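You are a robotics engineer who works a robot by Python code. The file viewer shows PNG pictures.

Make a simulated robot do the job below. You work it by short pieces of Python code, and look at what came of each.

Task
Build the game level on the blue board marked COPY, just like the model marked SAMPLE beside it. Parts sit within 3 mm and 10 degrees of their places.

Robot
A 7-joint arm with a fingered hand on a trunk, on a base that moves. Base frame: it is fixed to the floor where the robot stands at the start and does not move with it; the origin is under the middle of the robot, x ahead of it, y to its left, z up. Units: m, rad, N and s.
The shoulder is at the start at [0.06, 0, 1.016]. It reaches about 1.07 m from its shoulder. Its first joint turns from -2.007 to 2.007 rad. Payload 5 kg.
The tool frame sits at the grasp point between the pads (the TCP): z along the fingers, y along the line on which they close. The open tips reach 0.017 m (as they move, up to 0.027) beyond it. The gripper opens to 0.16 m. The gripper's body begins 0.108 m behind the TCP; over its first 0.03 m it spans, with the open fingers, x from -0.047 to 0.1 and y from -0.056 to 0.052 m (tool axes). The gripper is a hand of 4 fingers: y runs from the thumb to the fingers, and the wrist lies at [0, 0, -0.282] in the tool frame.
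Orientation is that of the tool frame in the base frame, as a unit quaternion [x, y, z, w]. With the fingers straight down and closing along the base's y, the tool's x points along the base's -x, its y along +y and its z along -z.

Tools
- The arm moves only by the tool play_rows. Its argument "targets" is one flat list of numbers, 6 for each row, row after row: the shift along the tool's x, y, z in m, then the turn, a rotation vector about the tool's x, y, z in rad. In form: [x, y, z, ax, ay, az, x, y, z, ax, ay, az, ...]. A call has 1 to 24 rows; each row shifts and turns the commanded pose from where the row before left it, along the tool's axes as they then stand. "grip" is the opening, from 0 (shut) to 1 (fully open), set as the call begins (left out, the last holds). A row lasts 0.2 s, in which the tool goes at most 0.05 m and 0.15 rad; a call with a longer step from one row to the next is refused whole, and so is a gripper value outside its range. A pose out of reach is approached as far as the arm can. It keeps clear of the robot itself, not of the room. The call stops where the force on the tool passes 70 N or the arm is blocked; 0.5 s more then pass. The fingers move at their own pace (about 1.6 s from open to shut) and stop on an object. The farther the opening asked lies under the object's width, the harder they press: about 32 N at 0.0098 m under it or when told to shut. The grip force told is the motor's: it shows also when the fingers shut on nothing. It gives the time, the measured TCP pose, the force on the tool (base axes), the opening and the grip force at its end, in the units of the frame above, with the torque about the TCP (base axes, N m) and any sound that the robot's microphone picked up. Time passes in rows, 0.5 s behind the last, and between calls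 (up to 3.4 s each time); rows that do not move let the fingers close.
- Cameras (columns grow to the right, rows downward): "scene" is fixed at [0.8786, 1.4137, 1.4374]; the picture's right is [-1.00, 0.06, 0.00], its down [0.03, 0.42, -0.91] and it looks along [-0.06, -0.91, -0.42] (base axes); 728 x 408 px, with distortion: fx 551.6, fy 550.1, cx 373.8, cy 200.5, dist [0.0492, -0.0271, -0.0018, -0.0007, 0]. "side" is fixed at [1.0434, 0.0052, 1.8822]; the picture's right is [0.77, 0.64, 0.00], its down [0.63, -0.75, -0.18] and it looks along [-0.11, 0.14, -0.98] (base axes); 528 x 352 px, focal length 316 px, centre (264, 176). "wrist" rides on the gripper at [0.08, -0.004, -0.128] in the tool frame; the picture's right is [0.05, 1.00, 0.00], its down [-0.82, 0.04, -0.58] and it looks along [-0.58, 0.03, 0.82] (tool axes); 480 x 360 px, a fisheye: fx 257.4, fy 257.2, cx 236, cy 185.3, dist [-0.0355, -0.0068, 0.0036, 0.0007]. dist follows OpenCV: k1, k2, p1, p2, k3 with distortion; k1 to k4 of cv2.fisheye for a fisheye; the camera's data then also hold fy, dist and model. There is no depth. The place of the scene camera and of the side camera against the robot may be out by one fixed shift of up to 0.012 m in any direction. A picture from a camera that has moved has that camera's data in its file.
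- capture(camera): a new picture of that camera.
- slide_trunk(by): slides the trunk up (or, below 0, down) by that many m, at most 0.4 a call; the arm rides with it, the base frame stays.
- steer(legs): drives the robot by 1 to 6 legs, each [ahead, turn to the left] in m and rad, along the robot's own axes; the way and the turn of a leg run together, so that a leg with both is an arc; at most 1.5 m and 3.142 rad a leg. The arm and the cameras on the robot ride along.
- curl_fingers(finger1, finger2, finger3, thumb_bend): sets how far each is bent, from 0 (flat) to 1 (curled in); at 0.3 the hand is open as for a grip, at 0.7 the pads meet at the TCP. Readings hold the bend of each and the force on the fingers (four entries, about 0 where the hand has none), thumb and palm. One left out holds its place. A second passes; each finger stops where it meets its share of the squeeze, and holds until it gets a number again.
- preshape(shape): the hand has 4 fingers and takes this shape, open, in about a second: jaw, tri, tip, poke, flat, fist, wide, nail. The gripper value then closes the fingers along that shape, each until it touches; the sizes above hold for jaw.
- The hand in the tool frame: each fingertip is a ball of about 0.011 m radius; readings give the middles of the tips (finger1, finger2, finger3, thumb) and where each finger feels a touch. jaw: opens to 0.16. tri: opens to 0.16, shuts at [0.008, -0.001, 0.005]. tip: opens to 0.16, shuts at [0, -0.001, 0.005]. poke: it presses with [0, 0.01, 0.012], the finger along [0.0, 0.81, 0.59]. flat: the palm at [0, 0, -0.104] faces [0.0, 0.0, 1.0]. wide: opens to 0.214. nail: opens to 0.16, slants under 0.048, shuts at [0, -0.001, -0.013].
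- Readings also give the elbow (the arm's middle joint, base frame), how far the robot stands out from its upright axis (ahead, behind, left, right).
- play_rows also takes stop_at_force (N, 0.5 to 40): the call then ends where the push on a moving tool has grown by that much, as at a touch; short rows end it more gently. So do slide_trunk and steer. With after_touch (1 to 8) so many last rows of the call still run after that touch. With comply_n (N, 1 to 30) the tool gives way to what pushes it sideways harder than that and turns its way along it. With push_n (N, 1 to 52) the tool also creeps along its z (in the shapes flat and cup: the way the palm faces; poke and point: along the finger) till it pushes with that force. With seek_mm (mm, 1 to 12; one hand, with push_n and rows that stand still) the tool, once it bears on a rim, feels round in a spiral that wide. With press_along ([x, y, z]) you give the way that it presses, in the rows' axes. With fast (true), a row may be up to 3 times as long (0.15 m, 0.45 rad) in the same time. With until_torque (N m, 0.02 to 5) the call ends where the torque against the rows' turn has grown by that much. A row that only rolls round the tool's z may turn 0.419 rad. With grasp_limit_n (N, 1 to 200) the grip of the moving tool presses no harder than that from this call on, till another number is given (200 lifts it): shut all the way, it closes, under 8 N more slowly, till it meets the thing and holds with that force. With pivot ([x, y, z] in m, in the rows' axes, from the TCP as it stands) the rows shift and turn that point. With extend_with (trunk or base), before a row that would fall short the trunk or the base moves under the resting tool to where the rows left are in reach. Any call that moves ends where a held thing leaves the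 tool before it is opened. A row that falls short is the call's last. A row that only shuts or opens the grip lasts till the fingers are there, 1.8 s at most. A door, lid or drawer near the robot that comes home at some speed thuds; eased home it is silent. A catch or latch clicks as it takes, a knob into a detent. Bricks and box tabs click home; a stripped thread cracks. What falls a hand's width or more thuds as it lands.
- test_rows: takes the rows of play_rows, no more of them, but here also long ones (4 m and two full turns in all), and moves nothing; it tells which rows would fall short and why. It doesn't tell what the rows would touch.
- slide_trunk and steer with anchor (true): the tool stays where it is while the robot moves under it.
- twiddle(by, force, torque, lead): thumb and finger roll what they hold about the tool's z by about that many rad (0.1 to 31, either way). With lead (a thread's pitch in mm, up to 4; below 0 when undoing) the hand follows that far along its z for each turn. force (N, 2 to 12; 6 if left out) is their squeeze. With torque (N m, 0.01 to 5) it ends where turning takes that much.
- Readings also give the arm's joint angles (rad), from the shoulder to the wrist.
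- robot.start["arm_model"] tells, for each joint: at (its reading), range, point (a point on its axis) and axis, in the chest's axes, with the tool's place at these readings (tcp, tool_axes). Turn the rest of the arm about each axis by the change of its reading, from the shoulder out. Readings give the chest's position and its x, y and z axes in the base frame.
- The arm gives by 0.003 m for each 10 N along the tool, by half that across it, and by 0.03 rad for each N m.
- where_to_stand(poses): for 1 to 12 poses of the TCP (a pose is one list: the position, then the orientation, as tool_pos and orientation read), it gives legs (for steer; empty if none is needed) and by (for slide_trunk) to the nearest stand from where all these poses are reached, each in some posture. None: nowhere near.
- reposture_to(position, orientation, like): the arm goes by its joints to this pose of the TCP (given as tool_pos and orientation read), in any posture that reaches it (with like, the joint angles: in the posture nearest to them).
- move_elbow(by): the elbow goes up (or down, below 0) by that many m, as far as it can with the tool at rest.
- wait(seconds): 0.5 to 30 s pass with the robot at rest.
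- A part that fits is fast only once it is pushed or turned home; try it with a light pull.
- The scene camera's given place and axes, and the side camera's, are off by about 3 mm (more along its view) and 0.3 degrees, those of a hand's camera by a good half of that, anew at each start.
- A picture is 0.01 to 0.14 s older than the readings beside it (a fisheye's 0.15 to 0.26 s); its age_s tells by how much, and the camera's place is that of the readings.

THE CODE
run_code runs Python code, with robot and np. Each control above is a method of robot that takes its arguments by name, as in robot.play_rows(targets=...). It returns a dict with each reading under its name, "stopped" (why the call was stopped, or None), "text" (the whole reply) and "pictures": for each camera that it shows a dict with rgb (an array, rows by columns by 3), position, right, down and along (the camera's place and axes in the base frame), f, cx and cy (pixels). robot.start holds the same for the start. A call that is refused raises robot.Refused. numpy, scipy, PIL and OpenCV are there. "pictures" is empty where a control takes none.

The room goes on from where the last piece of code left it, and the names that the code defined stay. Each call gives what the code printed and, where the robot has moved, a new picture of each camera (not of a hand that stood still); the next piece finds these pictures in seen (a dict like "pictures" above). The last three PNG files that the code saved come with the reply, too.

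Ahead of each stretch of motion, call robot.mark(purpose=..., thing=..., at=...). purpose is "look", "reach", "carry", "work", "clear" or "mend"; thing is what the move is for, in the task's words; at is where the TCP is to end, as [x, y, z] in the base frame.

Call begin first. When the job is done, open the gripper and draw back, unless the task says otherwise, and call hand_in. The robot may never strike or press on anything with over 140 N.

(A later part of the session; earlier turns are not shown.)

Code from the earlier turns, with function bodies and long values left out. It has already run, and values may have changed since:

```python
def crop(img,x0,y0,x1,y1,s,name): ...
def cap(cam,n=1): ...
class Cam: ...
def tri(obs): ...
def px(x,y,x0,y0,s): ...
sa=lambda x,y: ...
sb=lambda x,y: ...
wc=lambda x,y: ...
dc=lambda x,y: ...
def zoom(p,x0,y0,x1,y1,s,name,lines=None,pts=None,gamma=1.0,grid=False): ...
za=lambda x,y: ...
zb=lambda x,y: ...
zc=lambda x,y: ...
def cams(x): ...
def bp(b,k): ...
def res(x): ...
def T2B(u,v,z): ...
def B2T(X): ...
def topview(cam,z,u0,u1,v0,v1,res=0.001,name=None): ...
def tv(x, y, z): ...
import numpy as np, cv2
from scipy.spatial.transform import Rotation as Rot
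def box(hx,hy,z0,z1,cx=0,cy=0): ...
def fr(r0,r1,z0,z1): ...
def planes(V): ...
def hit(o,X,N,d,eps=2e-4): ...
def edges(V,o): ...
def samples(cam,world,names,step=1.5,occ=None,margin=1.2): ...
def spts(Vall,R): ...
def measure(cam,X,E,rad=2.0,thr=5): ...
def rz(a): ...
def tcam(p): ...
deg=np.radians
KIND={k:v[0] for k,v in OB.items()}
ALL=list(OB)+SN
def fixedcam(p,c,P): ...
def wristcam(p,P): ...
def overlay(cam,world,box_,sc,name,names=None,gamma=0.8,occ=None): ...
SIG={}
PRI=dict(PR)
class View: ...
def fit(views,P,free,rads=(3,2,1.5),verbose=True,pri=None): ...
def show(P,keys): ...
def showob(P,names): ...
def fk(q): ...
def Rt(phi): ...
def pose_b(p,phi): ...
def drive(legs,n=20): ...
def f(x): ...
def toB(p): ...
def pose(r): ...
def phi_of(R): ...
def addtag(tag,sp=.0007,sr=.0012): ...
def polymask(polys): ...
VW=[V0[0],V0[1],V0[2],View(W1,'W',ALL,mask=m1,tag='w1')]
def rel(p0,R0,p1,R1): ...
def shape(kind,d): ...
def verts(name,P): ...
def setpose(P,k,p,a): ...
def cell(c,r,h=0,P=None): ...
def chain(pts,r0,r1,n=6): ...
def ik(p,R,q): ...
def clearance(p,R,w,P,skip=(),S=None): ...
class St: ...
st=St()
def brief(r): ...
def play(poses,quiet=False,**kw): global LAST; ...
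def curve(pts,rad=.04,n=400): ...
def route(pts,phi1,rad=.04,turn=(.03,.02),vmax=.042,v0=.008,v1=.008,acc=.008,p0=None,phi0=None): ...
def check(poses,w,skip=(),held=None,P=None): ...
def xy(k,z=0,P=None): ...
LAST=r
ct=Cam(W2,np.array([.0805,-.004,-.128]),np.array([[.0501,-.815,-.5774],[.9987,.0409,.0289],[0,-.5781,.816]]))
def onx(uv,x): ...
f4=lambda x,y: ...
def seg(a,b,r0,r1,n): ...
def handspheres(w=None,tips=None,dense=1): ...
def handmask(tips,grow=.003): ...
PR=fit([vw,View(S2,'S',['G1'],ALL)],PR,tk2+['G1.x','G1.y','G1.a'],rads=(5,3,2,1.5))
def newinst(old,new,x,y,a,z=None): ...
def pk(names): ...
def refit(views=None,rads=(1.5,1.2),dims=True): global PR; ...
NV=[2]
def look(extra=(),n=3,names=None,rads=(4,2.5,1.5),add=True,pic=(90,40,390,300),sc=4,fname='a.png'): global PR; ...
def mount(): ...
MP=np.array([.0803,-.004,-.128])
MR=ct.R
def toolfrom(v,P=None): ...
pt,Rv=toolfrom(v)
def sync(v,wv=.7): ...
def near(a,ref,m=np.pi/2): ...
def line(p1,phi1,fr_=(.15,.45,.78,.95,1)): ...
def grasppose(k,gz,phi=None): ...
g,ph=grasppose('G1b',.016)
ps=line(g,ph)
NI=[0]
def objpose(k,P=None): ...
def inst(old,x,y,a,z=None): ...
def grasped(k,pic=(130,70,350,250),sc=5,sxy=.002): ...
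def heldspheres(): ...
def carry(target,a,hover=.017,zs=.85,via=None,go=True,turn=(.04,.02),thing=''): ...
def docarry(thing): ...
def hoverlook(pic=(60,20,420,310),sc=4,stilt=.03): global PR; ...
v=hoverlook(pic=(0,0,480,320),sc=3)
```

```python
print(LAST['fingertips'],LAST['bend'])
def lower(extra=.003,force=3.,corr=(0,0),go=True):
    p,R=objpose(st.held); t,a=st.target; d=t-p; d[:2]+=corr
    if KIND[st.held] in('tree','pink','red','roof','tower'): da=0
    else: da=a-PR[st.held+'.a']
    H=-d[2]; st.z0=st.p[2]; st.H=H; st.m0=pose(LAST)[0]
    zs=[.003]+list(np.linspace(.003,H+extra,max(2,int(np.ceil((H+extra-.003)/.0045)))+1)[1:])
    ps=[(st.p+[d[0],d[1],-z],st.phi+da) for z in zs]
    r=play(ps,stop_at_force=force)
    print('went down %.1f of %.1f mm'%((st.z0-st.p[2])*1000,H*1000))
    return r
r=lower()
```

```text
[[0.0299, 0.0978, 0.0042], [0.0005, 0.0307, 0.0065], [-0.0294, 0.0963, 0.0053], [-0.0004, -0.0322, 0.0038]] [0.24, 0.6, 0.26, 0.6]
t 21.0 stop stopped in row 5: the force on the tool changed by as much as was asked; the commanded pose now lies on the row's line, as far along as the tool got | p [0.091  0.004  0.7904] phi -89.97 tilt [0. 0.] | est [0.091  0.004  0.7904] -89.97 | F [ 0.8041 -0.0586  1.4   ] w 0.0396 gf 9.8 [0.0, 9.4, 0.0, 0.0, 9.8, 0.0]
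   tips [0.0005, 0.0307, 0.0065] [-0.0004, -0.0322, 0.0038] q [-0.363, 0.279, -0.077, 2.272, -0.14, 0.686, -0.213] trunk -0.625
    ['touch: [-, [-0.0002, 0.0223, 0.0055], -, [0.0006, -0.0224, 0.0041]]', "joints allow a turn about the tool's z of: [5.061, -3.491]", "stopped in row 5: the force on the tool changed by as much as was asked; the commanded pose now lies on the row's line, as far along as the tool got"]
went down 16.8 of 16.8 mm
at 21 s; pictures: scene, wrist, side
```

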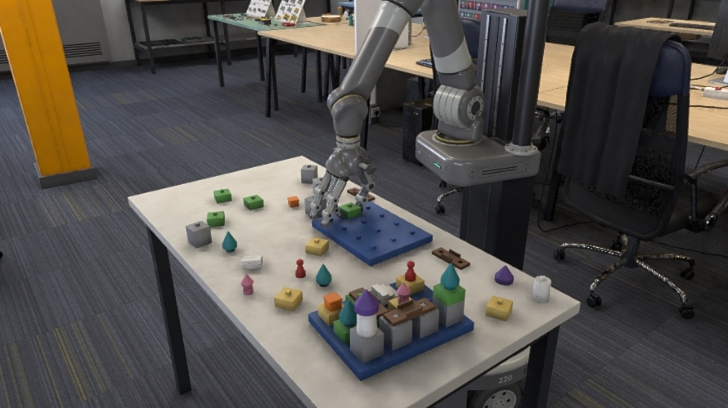

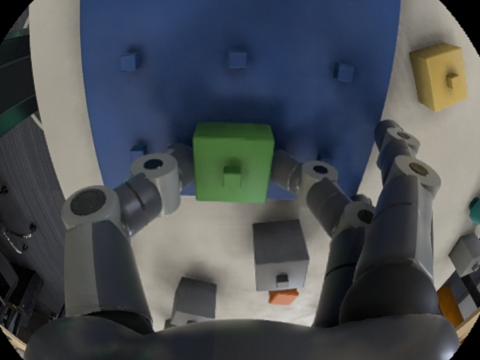

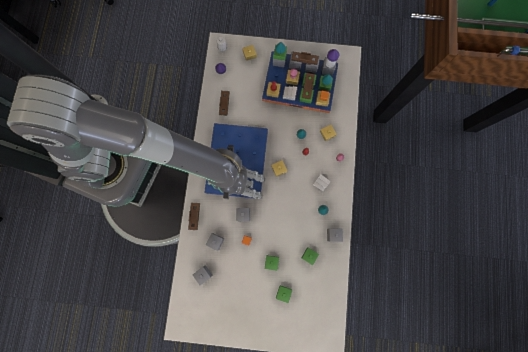

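```python
print(LAST['fingertips'],LAST['bend'])
v=hoverlook(pic=(100,30,380,260),sc=5)
refit()
def both(p,ph,w,skip,P=None):
    P=P or PR; S2=handspheres(tips=[(.03,.097,.005),(0,.031,.006),(-.03,.097,.005),(0,-.032,.004)])
    a=clearance(p,Rt(ph),w,P,skip); b=clearance(p,Rt(ph),w,P,skip,S=S2); return '%5.0f: %.0f %s / %.0f %s'%(np.degrees(ph),a[0]*1000,a[1],b[0]*1000,b[1])
def options(k,gz,w):
    a=0 if KIND[k] in('tree','pink','red','roof') else PR[k+'.a']
    for ph in sorted(((np.degrees(a)+90*i+260)%360-260) for i in range(4)): print(k,both(xy(k,PR['zt']+gz+.005),deg(ph),w,(k,)))
options('stairs',.0125,.06); options('Y2',.016,.06); options('Y1',.016,.06); options('Y3',.016,.06)
```

```text
[[0.0299, 0.0978, 0.0042], [0.0005, 0.0307, 0.0065], [-0.0294, 0.0963, 0.0053], [-0.0004, -0.0322, 0.0038]] [0.24, 0.61, 0.26, 0.6]
n 932 median |e| 0.252
n 242 median |e| 0.243
w6 [ 1.2 -0.7 -0.   0.3 -0.5 -1.5] held - predicted [-0.2  -0.26  0.11] da -0.7 tilt deg [-0.6  0.2]
held - target [-0.27 -0.04  0.16] yaw -0.2
n 16200 median |e| 0.222
zt=749.4  BT=21.3  h1=23.4  h2=47.8  bw=21.7  sw=4.7  sh=7.9  pitch=62.0
W.0=2.3  W.1=0.5  W.2=0.0  W.3=-2.2  W.4=2.0  W.5=-0.6
copy -0.0011 0.0023 0.0 | 
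w0 [-0.2  1.  -0.4 -0.6  0.2  0.4] w1 [-0.7 -0.3  0.2 -1.3 -1.3 -1. ] w2 [ 0.5 -0.6 -1.  -0.4  0.6 -0.6] w3 [-0.6  0.6  0.5 -1.  -0.9  0.7] w4 [-0.3  0.2 -0.7 -0.   0.6  2.4] w5 [ 0.8 -0.9  1.3  1.8 -2.4 -0.2] w6 [ 0.5 -0.3  0.   0.6  0.6 -1.4] 
stairs  -211: 21 tree2 / 6 tree2
stairs  -121: 39 tree2 / 27 tree2
stairs   -31: 7 pink / 9 pink
stairs    59: 1 Y2 / 12 red
Y2  -239: 3 copy / -16 copy
Y2  -149: 19 copy / 22 copy
Y2   -59: -3 red / 2 red
Y2    31: 3 copy / -16 copy
Y1  -237: -6 red / -10 tree1
Y1  -147: 8 pink / -2 pink
Y1   -57: 27 tree1 / 31 tree1
Y1    33: -20 s_Y30 / -16 sample
Y3  -245: -9 roof / -1 roof
Y3  -155: 3 sample / -1 sample
Y3   -65: 3 s_G02 / -6 sample
Y3    25: 40 tower / 40 tower
at 21 s; pictures: a.png
```

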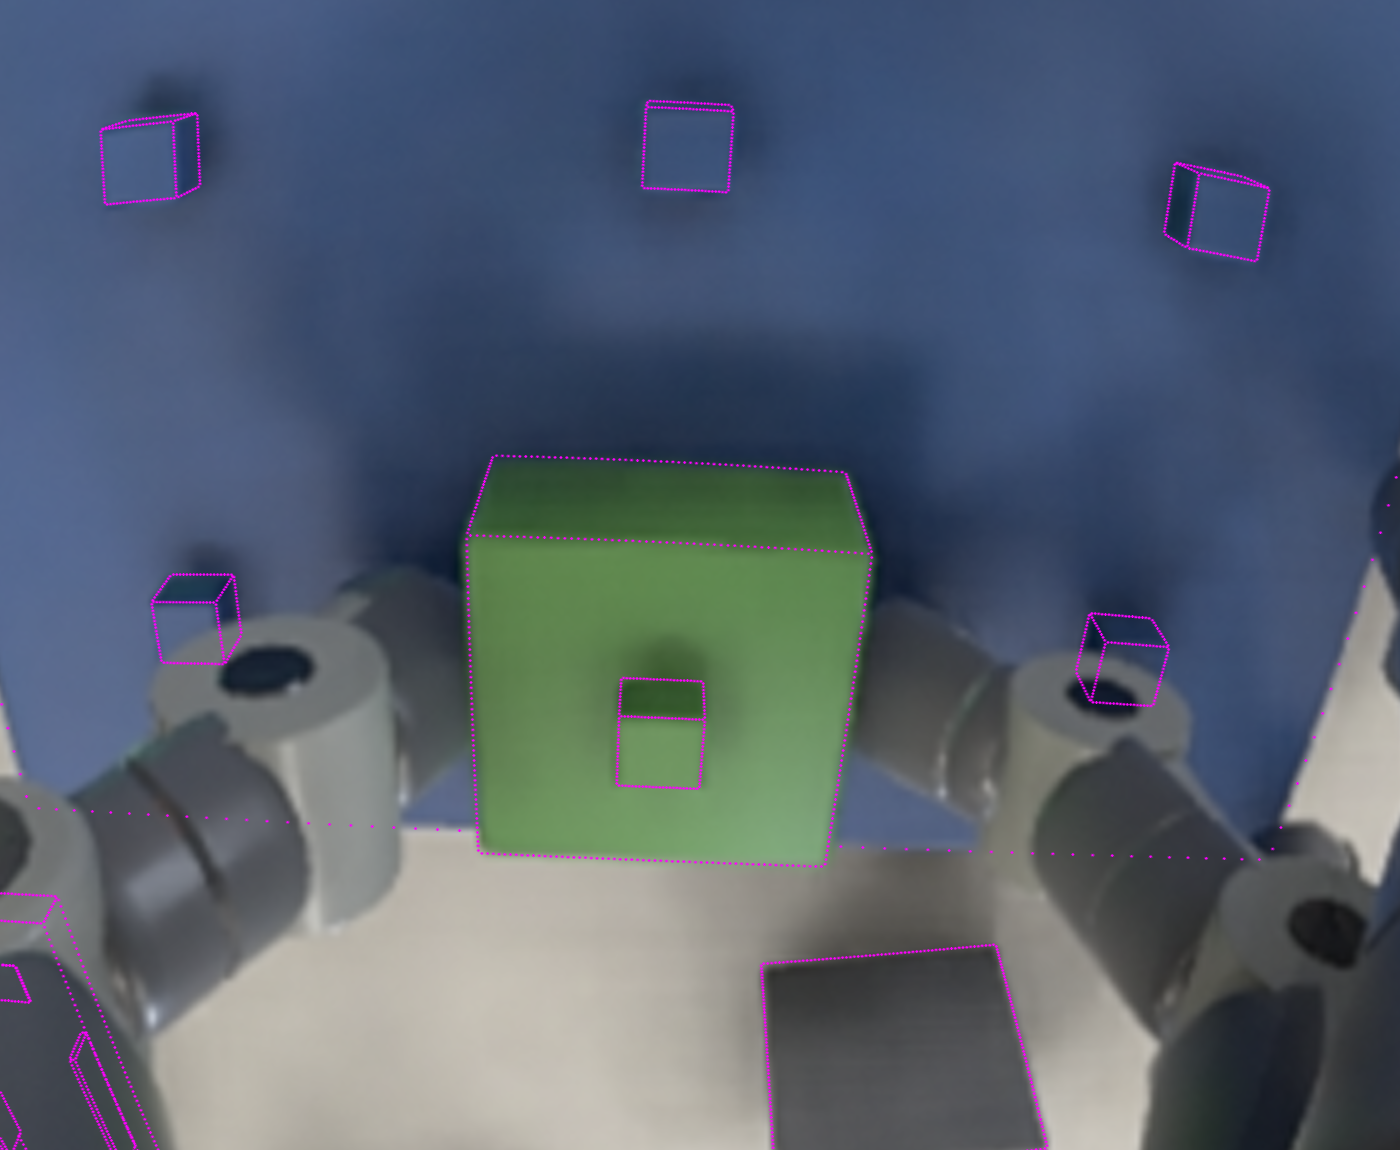

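```python
PLACED={}
def release(w,thing):
    robot.mark(purpose='clear',thing=thing,at=toB(st.p))
    r=play([(st.p,st.phi)],w=w)
    t,a=st.target; k=inst(st.held,t[0],t[1],a if KIND[st.held] not in('tower',) else PR[st.held+'.a'],t[2]); SIG[k+'.x']=SIG[k+'.y']=.001; SIG[k+'.a']=.05; SIG[k+'.z']=.0004
    PLACED[k]=(t,a); st.last=k; st.held=None; print('idle',r['fingertips'][0])
def reach(k,phi,gz,w,thing,zs=.85,hover=.035,via=None,go=True,turn=(.04,.02)):
    a=PR[k+'.a']; ph=deg(phi) if KIND[k] in('tree','pink','red','roof') else near(a,deg(phi))
    g,ph=grasppose(k,gz,ph); st.k,st.gz,st.w,st.gphi=k,gz,w,ph
    pts=[np.r_[st.p[:2],max(zs,st.p[2]+.03)]]+(via or [])+[np.r_[g[:2],max(zs,g[2]+hover+.02)],g+[0,0,hover]]
    st.ps=route(pts,ph,turn=turn,v0=.006,v1=.006); check(st.ps,w); st.g=g; print('phi',np.degrees(ph))
    if go: doreach(thing)
def doreach(thing):
    robot.mark(purpose='reach',thing=thing,at=toB(st.g))
    for i in range(0,len(st.ps),24): play(st.ps[i:i+24],**({'w':st.w} if i==0 and abs(st.w-LAST['grip_width'])>.0035 else {}))
    k=st.k; p0=xy(k); a0=PR[k+'.a']; v=look(pk([k]),pic=(60,20,420,310)); sync(v); st.v=v
    print('shift',(xy(k)-p0)[:2]*1000,'%.1f'%np.degrees(PR[k+'.a']-a0))
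release(.06,'green block')
reach('Y2',-149,.016,.06,'yellow block',zs=.84)
```

```text
t 22.5 stop None | p [0.091  0.0039 0.7901] phi -89.97 tilt [0. 0.] | est [0.0921 0.003  0.7903] -89.94 | F [ 0.3319 -0.2232 -0.2   ] w 0.06 gf 0.0 [0.0, 0.0, 0.0, 0.1, 0.0, 0.1]
   tips [0.0001, 0.0407, 0.0058] [0.0009, -0.0439, 0.0043] q [-0.363, 0.279, -0.077, 2.272, -0.14, 0.684, -0.213] trunk -0.625
    ['mean force: [-0.23, -0.01, 0.88]', "joints allow a turn about the tool's z of: [5.061, -3.491]"]
idle [0.0301, 0.1227, -0.0132]
13 rows; clear mm: 6:copy 9:G1b_4 16 24 30 35 44 54 54 51 42 29 22
phi -149.17786210208612
t 25.6 stop None | p [0.011  0.1569 0.8072] phi -148.98 tilt [-0.0041 -0.0059] | est [0.0124 0.158  0.806 ] -149.18 | F [ 0.4121 -1.0001 -0.5   ] w 0.06 gf 0.0 [0.0, 0.1, 0.0, 0.1, 0.1, 0.1]
   tips [0.0001, 0.0407, 0.0058] [0.0005, -0.0434, 0.0033] q [-0.6, 0.567, -0.209, 1.747, -0.117, 0.988, 0.794] trunk -0.625
    ["joints allow a turn about the tool's z of: [3.665, -4.363]"]
n 1230 median |e| 0.251
w7 [ 1.1 -0.5  0.1 -2.7 -1.2  1.7]
shift [-0.2706  0.1368] -0.3
at 26 s; pictures: scene, wrist, side, a.png
```

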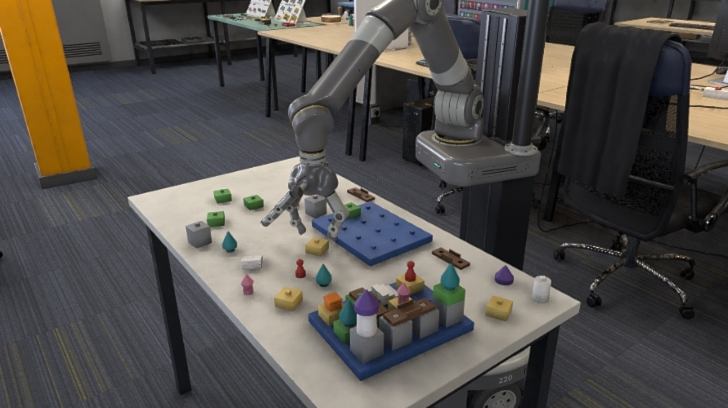

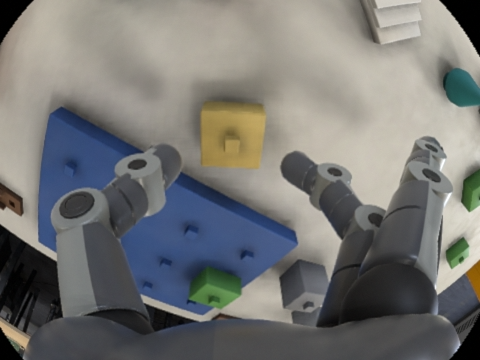

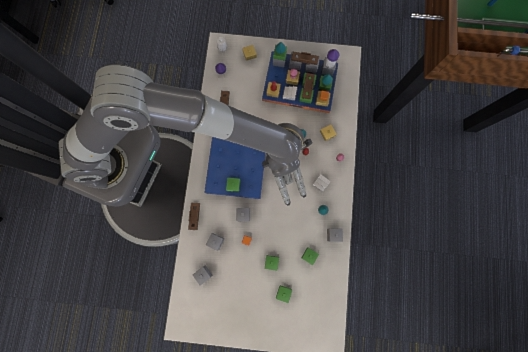

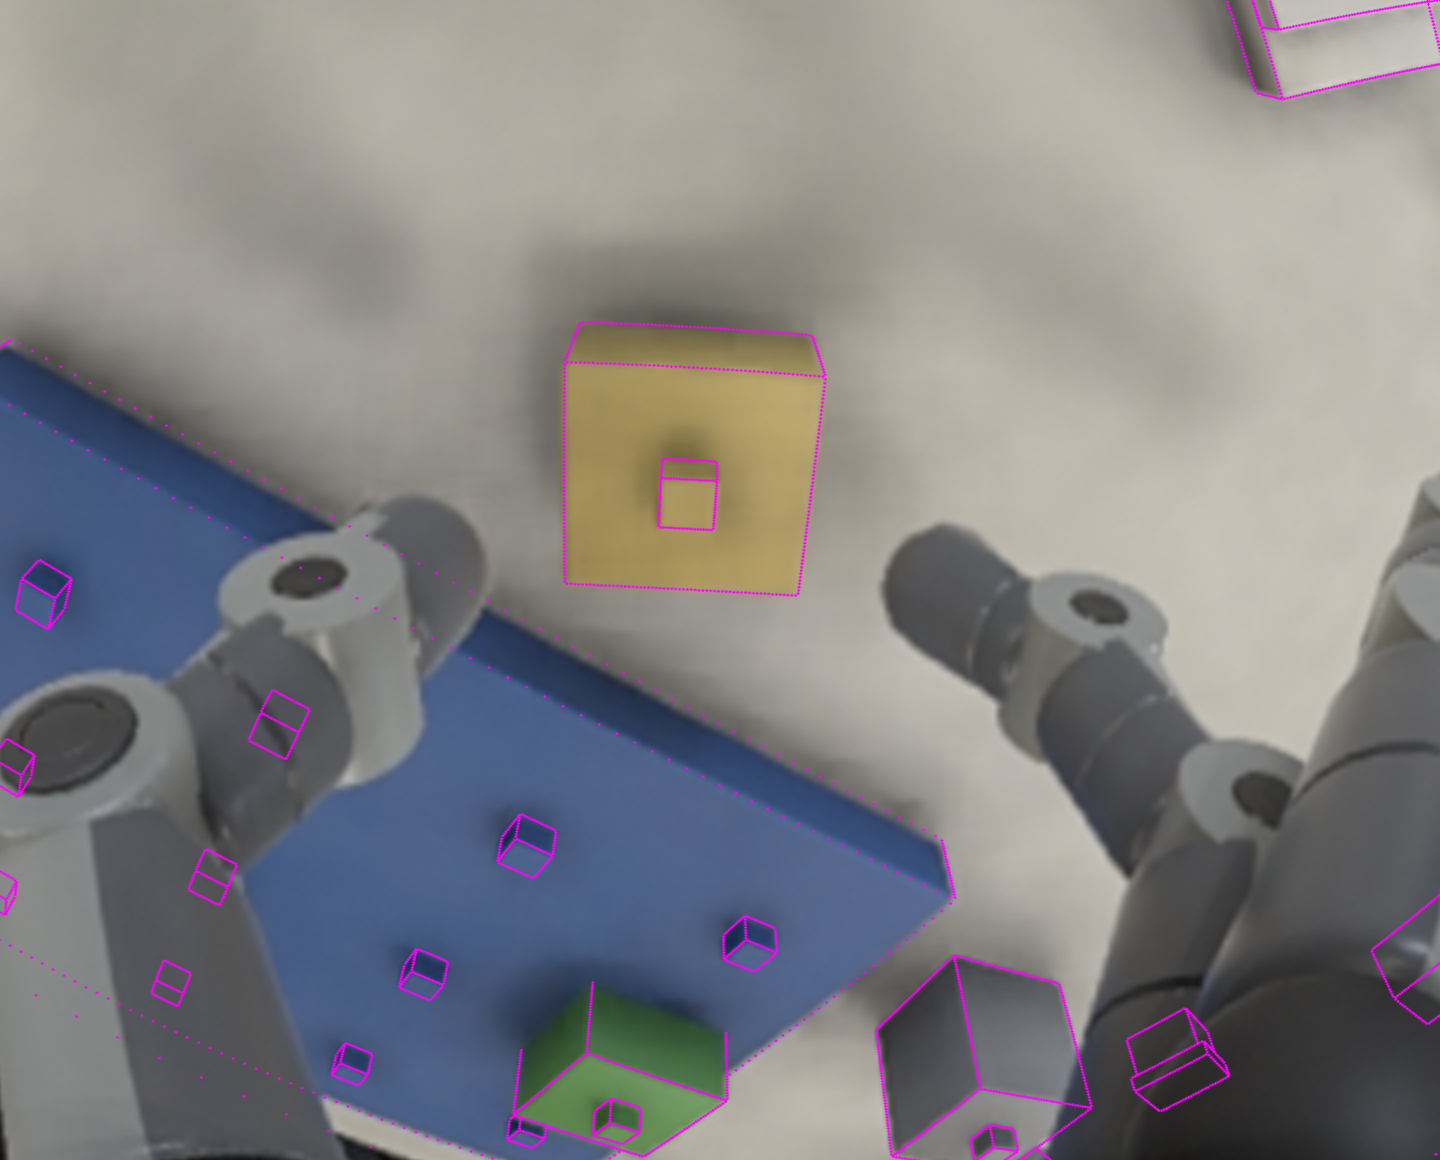

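```python
def pinch(wc,lim=10,dx=0):
    g,ph=grasppose(st.k,st.gz,st.gphi if KIND[st.k] in('tree','pink','red','roof') else near(PR[st.k+'.a'],st.phi)); g=g+Rt(ph)@[dx,0,0]
    ps=line(g,ph); check(ps,st.w,skip=(st.k,)); play(ps,quiet=True)
    r=play([(st.p,st.phi)],w=wc,grasp_limit_n=lim); print('idle',r['fingertips'][0])
pinch(.040); grasped(st.k)
carry(cell(3,0),near(st.da-np.pi,0,np.pi/2),zs=.84,go=False)
```

```text
5 rows; clear mm: 32 28 24 21 20
t 28.6 stop None | p [0.0127 0.1599 0.77  ] phi -149.39 tilt [-0.0042 -0.0059] | est [0.0127 0.1585 0.7704] -149.51 | F [-0.6095  0.1688 -0.5   ] w 0.0405 gf 3.9 [0.0, 5.8, 0.0, 0.1, 5.8, 0.0]
   tips [-0.0003, 0.0304, 0.0052] [0.0005, -0.0321, 0.0042] q [-0.592, 0.63, -0.199, 1.756, -0.075, 0.904, 0.815] trunk -0.625
    ['mean force: [-0.14, 0.04, -0.13]', 'touch: [-, [-0.0007, 0.0213, 0.0064], -, [-0.0004, -0.0218, 0.0042]]', "joints allow a turn about the tool's z of: [3.491, -4.363]"]
idle [0.0299, 0.1112, -0.0032]
n 862 median |e| 0.291
w8 [ 1.4 -0.  -1.5 -0.8 -0.4  1. ]
moved by pinch [1.8322 0.8262] 0.8 deg in tool [ 0.78    0.4848 19.7586] da 180.7
12 rows; clear mm: 23 28 30 40 49 36 19 19 18 19 16 17
phi -180.0
at 29 s; pictures: scene, wrist, side, a.png
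```

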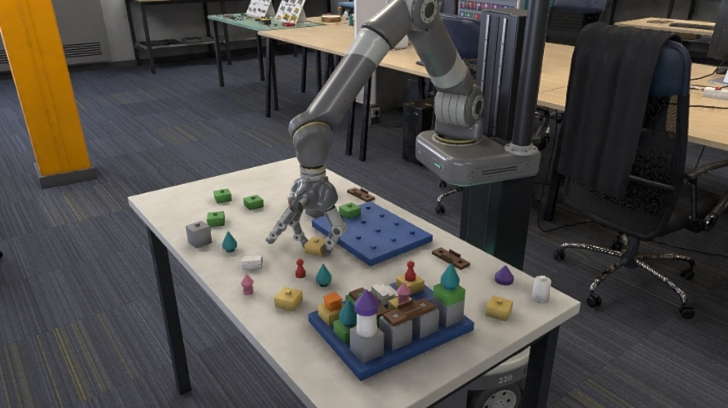

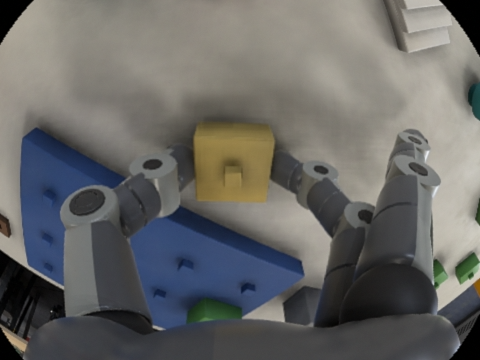

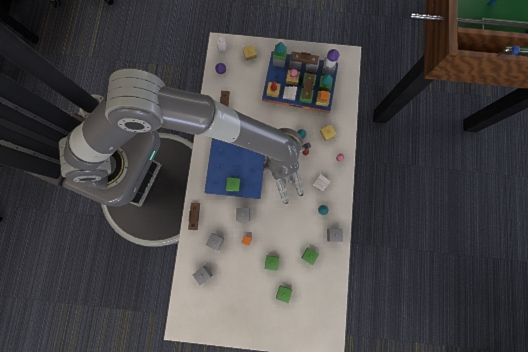

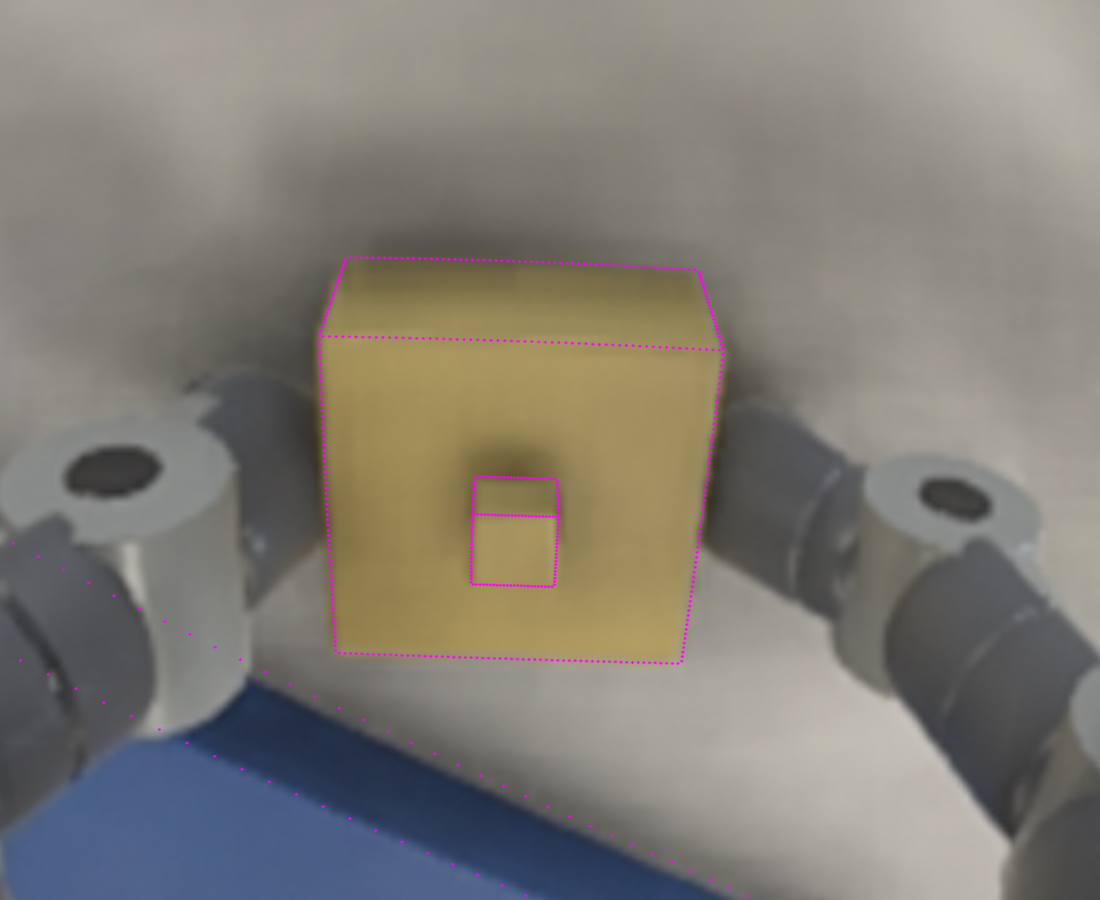

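```python
def check(poses,w,skip=(),held=None,P=None):
    P=P or PR; pp=[(st.p,st.phi)]+poses; out=[]; S=handspheres(w); worst=1
    if held is not None: S=np.r_[S,held,handspheres(tips=[(.03,.097,.005),LAST['fingertips'][1],(-.03,.097,.005),LAST['fingertips'][3]])]
    for (a,pa),(b,pb) in zip(pp[:-1],pp[1:]):
        best=(1,None)
        for t in (1/3,2/3,1):
            c=clearance(a+(b-a)*t,Rt(pa+(pb-pa)*t),w,P,skip,S)
            if c[0]<best[0]: best=c
        out.append('%.0f%s'%(best[0]*1000,(':'+best[1]) if best[0]<.012 else '')); worst=min(worst,best[0])
    print(len(poses),'rows; clear mm:',' '.join(out)); st.worst=worst
def level():
    Rm=pose(LAST)[1]; w=Rot.from_matrix(Rm@Rt(phi_of(Rm)).T).as_rotvec()
    if np.linalg.norm(w)>.003: st.R=Rot.from_rotvec(w*.7).as_matrix()@Rt(st.phi)
def carry(target,phi,thing,hover=.017,zs=.85,via=None,go=True,turn=(.04,.02),a=None):
    if KIND[st.held] in('tree','pink','red','roof'): a=deg(phi)+st.da
    elif a is None: a=near(PR['copy.a'],deg(phi)+st.da)
    ph=a-st.da; g=np.array(target)-Rt(ph)@st.int; st.target=(np.array(target),a)
    pts=[np.r_[st.p[:2],zs]]+(via or [])+[np.r_[g[:2],max(zs,g[2]+hover+.025)],g+[0,0,hover]]
    ps=route(pts,ph,turn=turn,v0=.006,v1=.005); check(ps,LAST['grip_width'],skip=(st.held,),held=heldspheres()); st.ps=ps; st.g=g; print('phi',np.degrees(ph),'a',np.degrees(a))
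    print('at the seat:',both(g,ph,LAST['grip_width']+.018,(st.held,'copy')))
    if go and st.worst>.0015: docarry(thing)
    elif go: print('NOT MOVED')
def docarry(thing):
    robot.mark(purpose='carry',thing=thing,at=toB(st.g)); level()
    for i in range(0,len(st.ps),24): play(st.ps[i:i+24])
    print('idle',LAST['fingertips'][0]); st.v=hoverlook()
_doreach=doreach
def doreach(thing):
    if st.worst<.0015: print('NOT MOVED'); return
    level(); _doreach(thing)
carry(cell(3,0),-180,'yellow block',zs=.85)
```

```text
12 rows; clear mm: 23 28 32 46 58 40 29 29 27 22 18 17
phi -180.66622804361688 a 0.04463803750058363
at the seat:  -181: 33 br2 / 18 br2
t 31.5 stop None | p [ 0.0896 -0.0603  0.8057] phi 178.97 tilt [-0.0006 -0.0019] | est [ 0.0909 -0.0604  0.8069] -180.67 | F [ 0.0286  0.2218 -0.6   ] w 0.0393 gf 1.7 [0.0, 3.4, 0.1, 0.0, 3.2, 0.0]
   tips [0.0006, 0.0307, 0.0064] [0.0, -0.0325, 0.0043] q [-0.654, 0.126, -0.372, 2.445, -0.093, 0.67, 1.335] trunk -0.625
    ['touch: [-, [0.0001, 0.0217, 0.005], -, [-0.0003, -0.0225, 0.0052]]', "joints allow a turn about the tool's z of: [1.745, -4.363]"]
idle [0.0305, 0.1094, -0.0026]
n 983 median |e| 0.333
n 233 median |e| 0.274
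w9 [ 0.8 -1.1  0.8 -0.1  1.4  0.7] held - predicted [-0.39  0.03 -0.35] da -0.7 tilt deg [-1.2  0.8]
held - target [ 0.23 -0.24 15.85] yaw -1.0
at 31 s; pictures: scene, wrist, side, a.png
```

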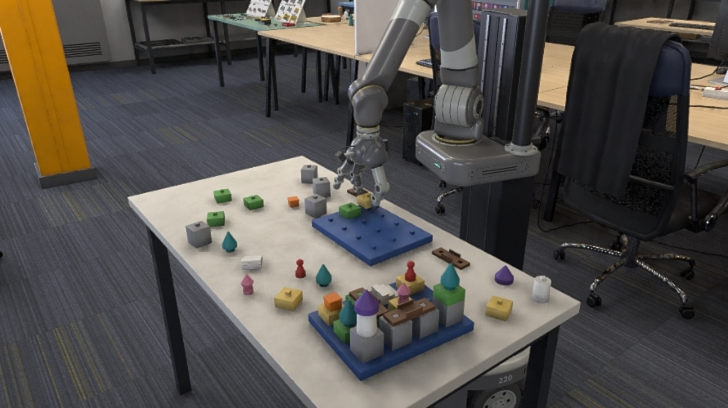

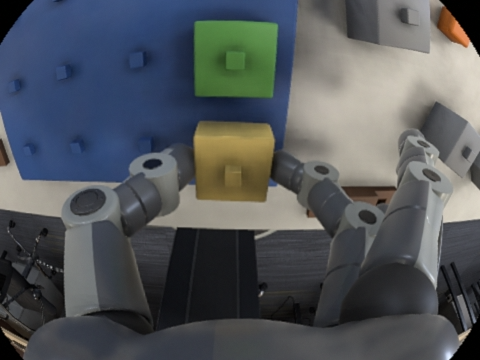

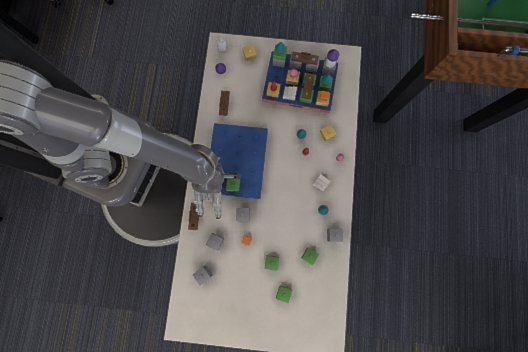

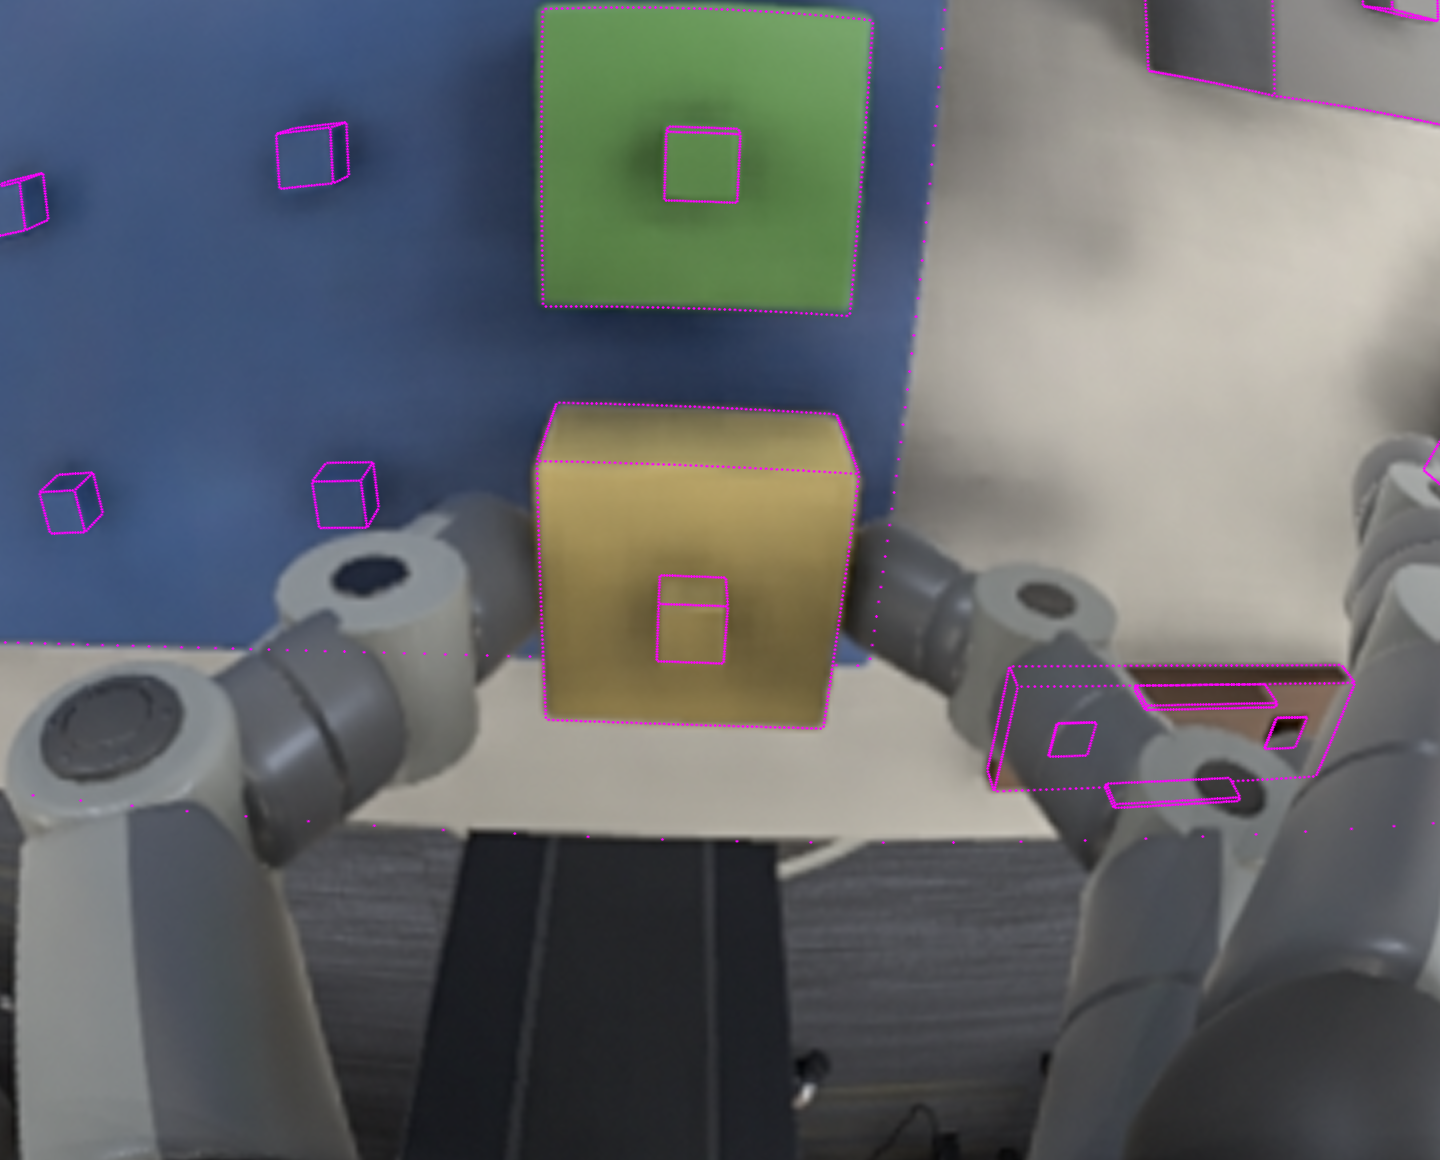

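```python
r=lower(force=2.2); v=hoverlook(pic=(100,30,380,260),sc=4)
options('stairs',.0125,.06)
```

```text
t 33.2 stop stopped in row 5: the force on the tool changed by as much as was asked; the commanded pose now lies on the row's line, as far along as the tool got | p [ 0.0903 -0.0589  0.7911] phi -179.95 tilt [0.0075 0.004 ] | est [ 0.0903 -0.0589  0.7911] -179.95 | F [ 0.8871 -0.1144  0.4   ] w 0.0414 gf 6.2 [0.0, 5.7, 0.1, 0.0, 5.4, 0.0]
   tips [0.0006, 0.0307, 0.0064] [-0.0006, -0.0314, 0.0039] q [-0.635, 0.168, -0.356, 2.457, -0.028, 0.609, 1.288] trunk -0.625
    ['touch: [-, [0.0002, 0.0225, 0.0067], -, [-0.0014, -0.0243, 0.0061]]', "joints allow a turn about the tool's z of: [3.665, -4.538]", "stopped in row 5: the force on the tool changed by as much as was asked; the commanded pose now lies on the row's line, as far along as the tool got"]
went down 15.7 of 15.8 mm
n 871 median |e| 0.369
n 124 median |e| 0.36
w10 [ 0.5 -0.2 -0.6  1.8  0.   0.5] held - predicted [-0.3   0.01  0.23] da -2.3 tilt deg [0.1 2.1]
held - target [-1.28  0.36 -0.5 ] yaw -1.5
stairs  -211: 21 tree2 / 6 tree2
stairs  -121: 39 tree2 / 27 tree2
stairs   -31: 7 pink / 9 pink
stairs    59: 12 red / 12 red
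at 33 s; pictures: scene, wrist, side, a.png
```

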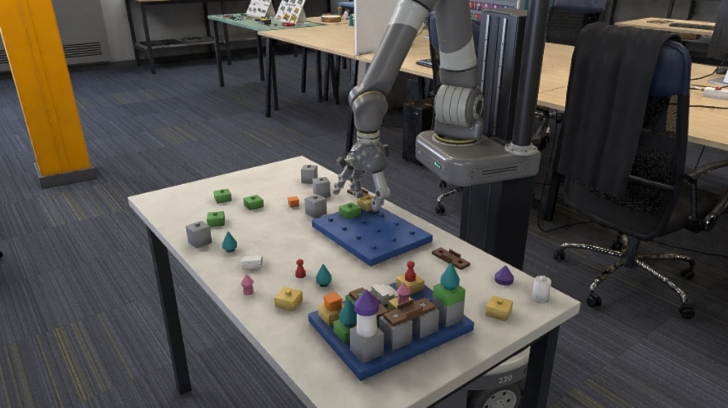

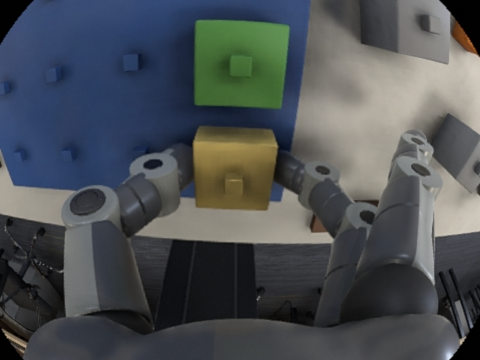

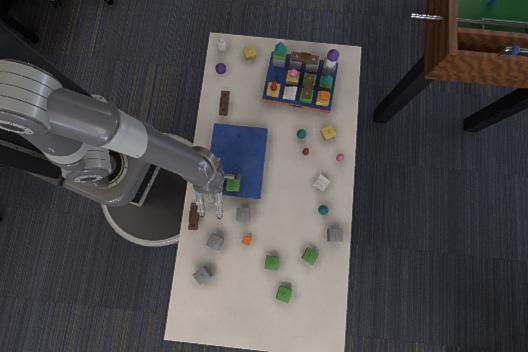

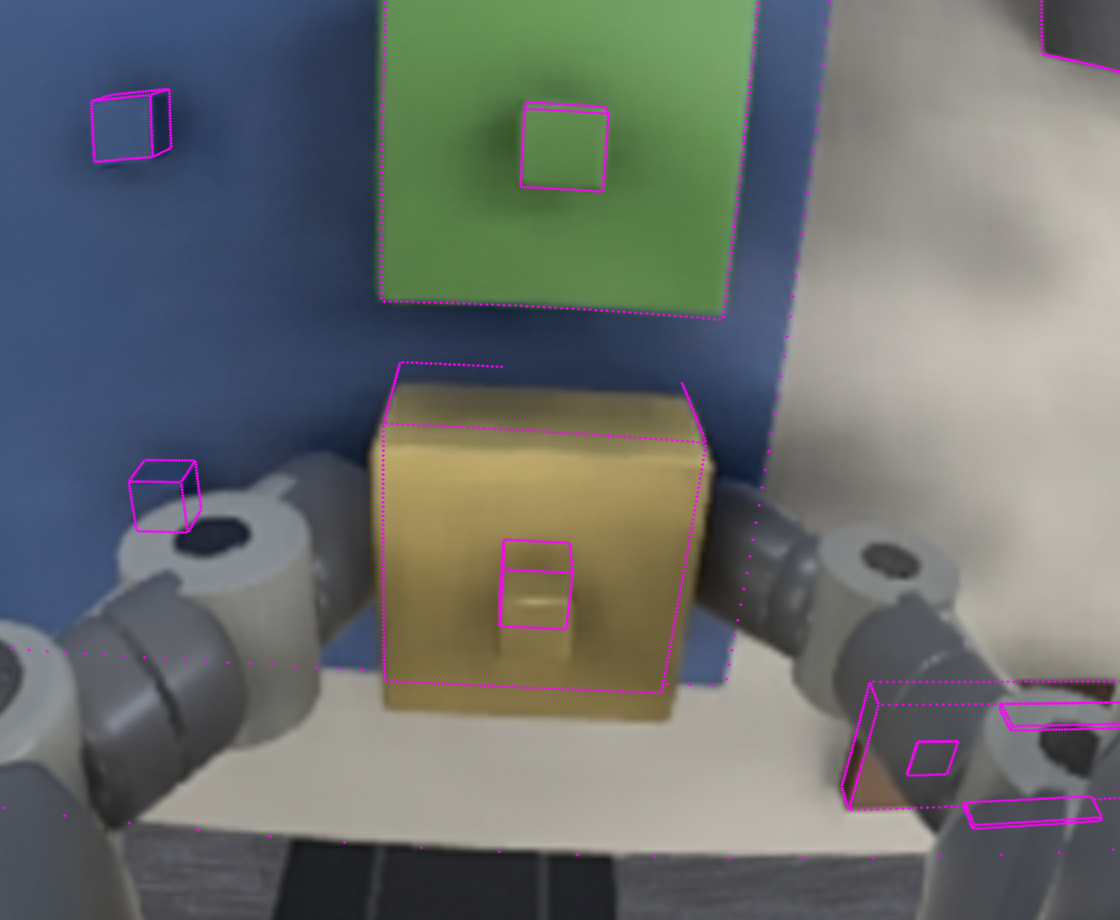

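```python
def reheld(v,dz,sz=.003,stilt=.05,pic=(100,30,380,260),sc=4):
    global PR
    h=st.held; t,a=st.target
    for e,x,sg in zip(('.x','.y','.z','.a','.rx','.ry'),[t[0],t[1],t[2]+dz,a,0,0],(.003,.003,sz,.05,stilt,stilt)): PR[h+e]=PRI[h+e]=float(x); SIG[h+e]=sg
    v2=View(v.p,'W',[h],ALL,mask=v.mask,tag=v.tag)
    PR=fit([v2],PR,pk([h])+[h+e for e in('.z','.rx','.ry')],rads=(5,3,2,1.5))
    p,R=objpose(h); c=v.cam(PR); st.inc=(c.R.T@(p-c.pos),c.R.T@R); pt,Rv=toolfrom(v); st.int=Rv.T@(p-pt)
    print('held - target',((p-t)*1000).round(2),'yaw %.1f'%np.degrees(PR[h+'.a']-a),'tilt',np.degrees([PR[h+'.rx'],PR[h+'.ry']]).round(1),'sd',{k[-2:]:round(x*1000,2) for k,x in fit.sd.items()},'in tool',st.int*1000)
    overlay(v.cam(PR),{k:verts(k,PR) for k in ALL},pic,sc,'a.png')
reheld(v,.0075)
for vv_ in VW[-2:]:
    pt,Rv=toolfrom(vv_); print(pt,np.degrees(phi_of(Rv)),Rot.from_matrix(Rv@Rt(phi_of(Rv)).T).as_rotvec())
S3=cap('scene',3); overlay(fixedcam(S3,'S',PR),{k:verts(k,PR) for k in ALL},(325,170,405,235),14,'b.png');
```

```text
n 246 median |e| 0.221
held - target [-0.53 -0.34  6.21] yaw -0.1 tilt [-1.6  0.7] sd {'.x': np.float64(0.12), '.y': np.float64(0.14), '.a': np.float64(3.23), '.z': np.float64(0.18), 'rx': np.float64(3.02), 'ry': np.float64(5.15)} in tool [ 0.1424  0.8884 12.8115]
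[ 0.092  -0.0608  0.8067] 179.15619176130411 [ 0.0032 -0.0021  0.    ]
[ 0.0906 -0.0603  0.7897] -179.78098240943697 [0.0088 0.0054 0.    ]
at 33 s; pictures: a.png, b.png
```

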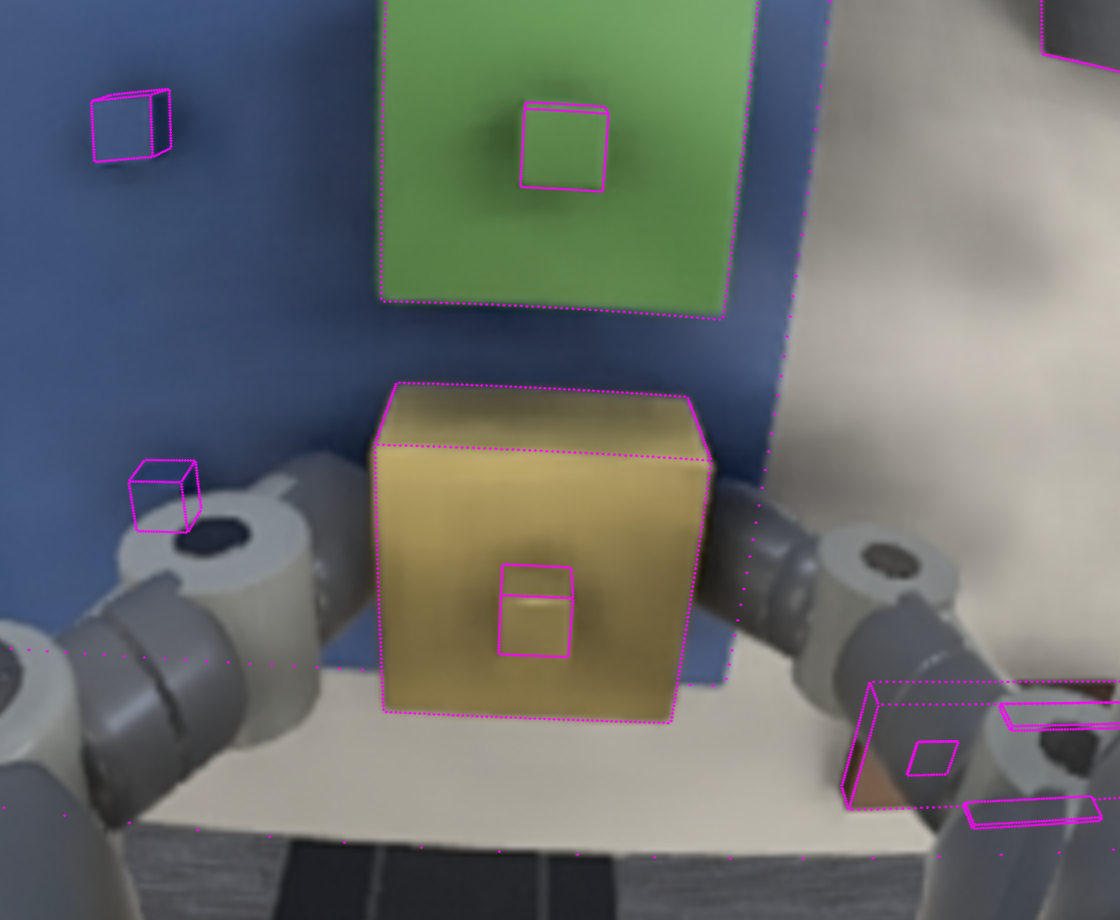

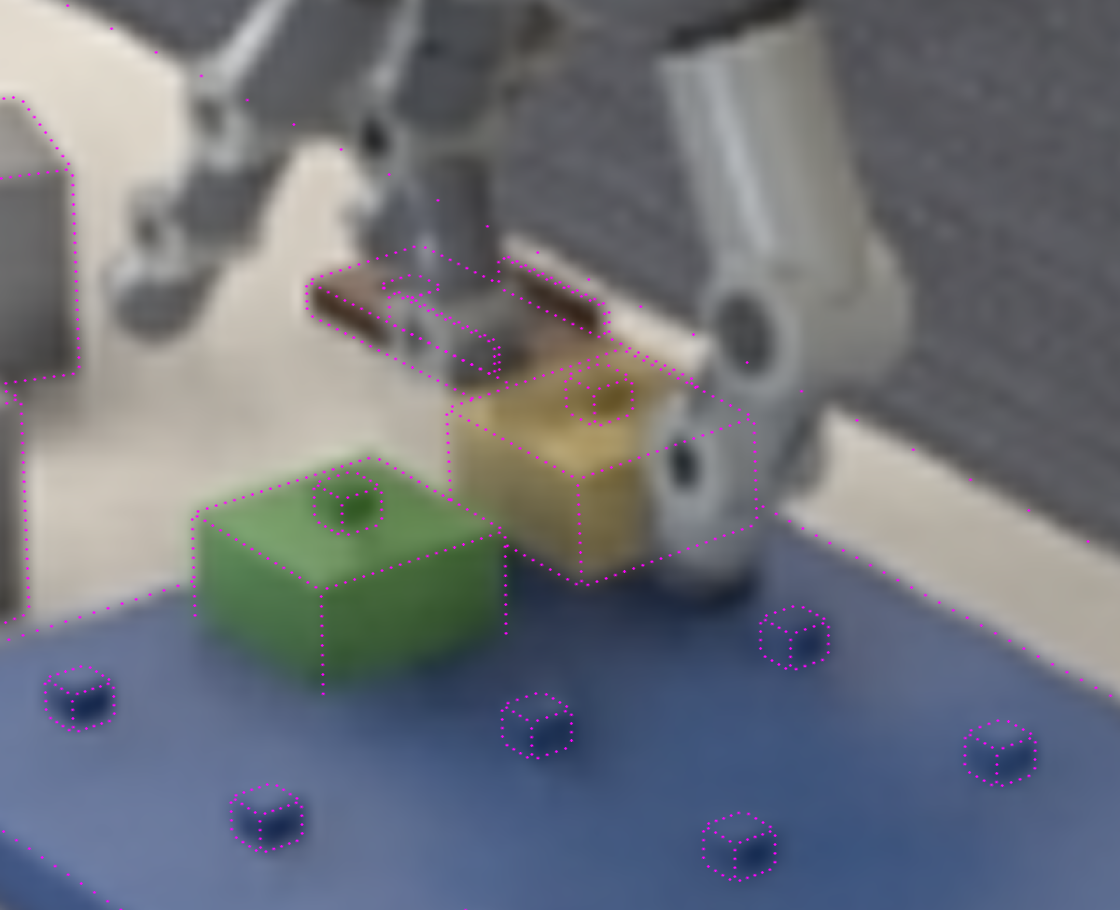

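```python
robot.mark(purpose='mend',thing='yellow block',at=toB(st.p+[.0007,.0004,-.003]))
p=st.p.copy()
r=play([(p+[.0003,.0002,.001],st.phi),(p+[.0007,.0004,.001],st.phi),(p+[.0007,.0004,.0005],st.phi),(p+[.0007,.0004,-.0015],st.phi),(p+[.0007,.0004,-.003],st.phi)],w=0,grasp_limit_n=14,stop_at_force=3)
v=hoverlook(pic=(100,30,380,260),sc=4); reheld(v,.004)
```

```text
t 34.7 stop stopped in row 5: the force on the tool changed by as much as was asked; the commanded pose now lies on the row's line, as far along as the tool got | p [ 0.0906 -0.0592  0.7907] phi -179.95 tilt [0.0075 0.004 ] | est [ 0.0906 -0.0592  0.7907] -179.95 | F [-0.5022 -0.7469  0.5   ] w 0.0393 gf 13.9 [0.1, 13.8, 0.1, 0.1, 13.2, 0.1]
   tips [-0.0005, 0.0302, 0.006] [-0.0006, -0.0314, 0.0039] q [-0.634, 0.168, -0.358, 2.456, -0.03, 0.609, 1.288] trunk -0.625
    ['touch: [-, [-0.0001, 0.0224, 0.007], -, [0.0006, -0.0222, 0.0035]]', "joints allow a turn about the tool's z of: [3.665, -4.538]", "stopped in row 5: the force on the tool changed by as much as was asked; the commanded pose now lies on the row's line, as far along as the tool got"]
n 877 median |e| 0.434
n 269 median |e| 0.239
w11 [ 0.2 -1.1 -0.5  1.6 -0.7  0.5] held - predicted [-0.73 -0.25  0.12] da -0.2 tilt deg [-3.6  1.9]
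held - target [-0.44 -0.22  6.55] yaw -0.3
n 269 median |e| 0.236
held - target [-0.46 -0.21  6.57] yaw -0.3 tilt [-3.6  1.9] sd {'.x': np.float64(0.12), '.y': np.float64(0.14), '.a': np.float64(3.16), '.z': np.float64(0.18), 'rx': np.float64(3.1), 'ry': np.float64(5.28)} in tool [-0.0927  0.14   12.667 ]
at 35 s; pictures: scene, wrist, side, a.png
```

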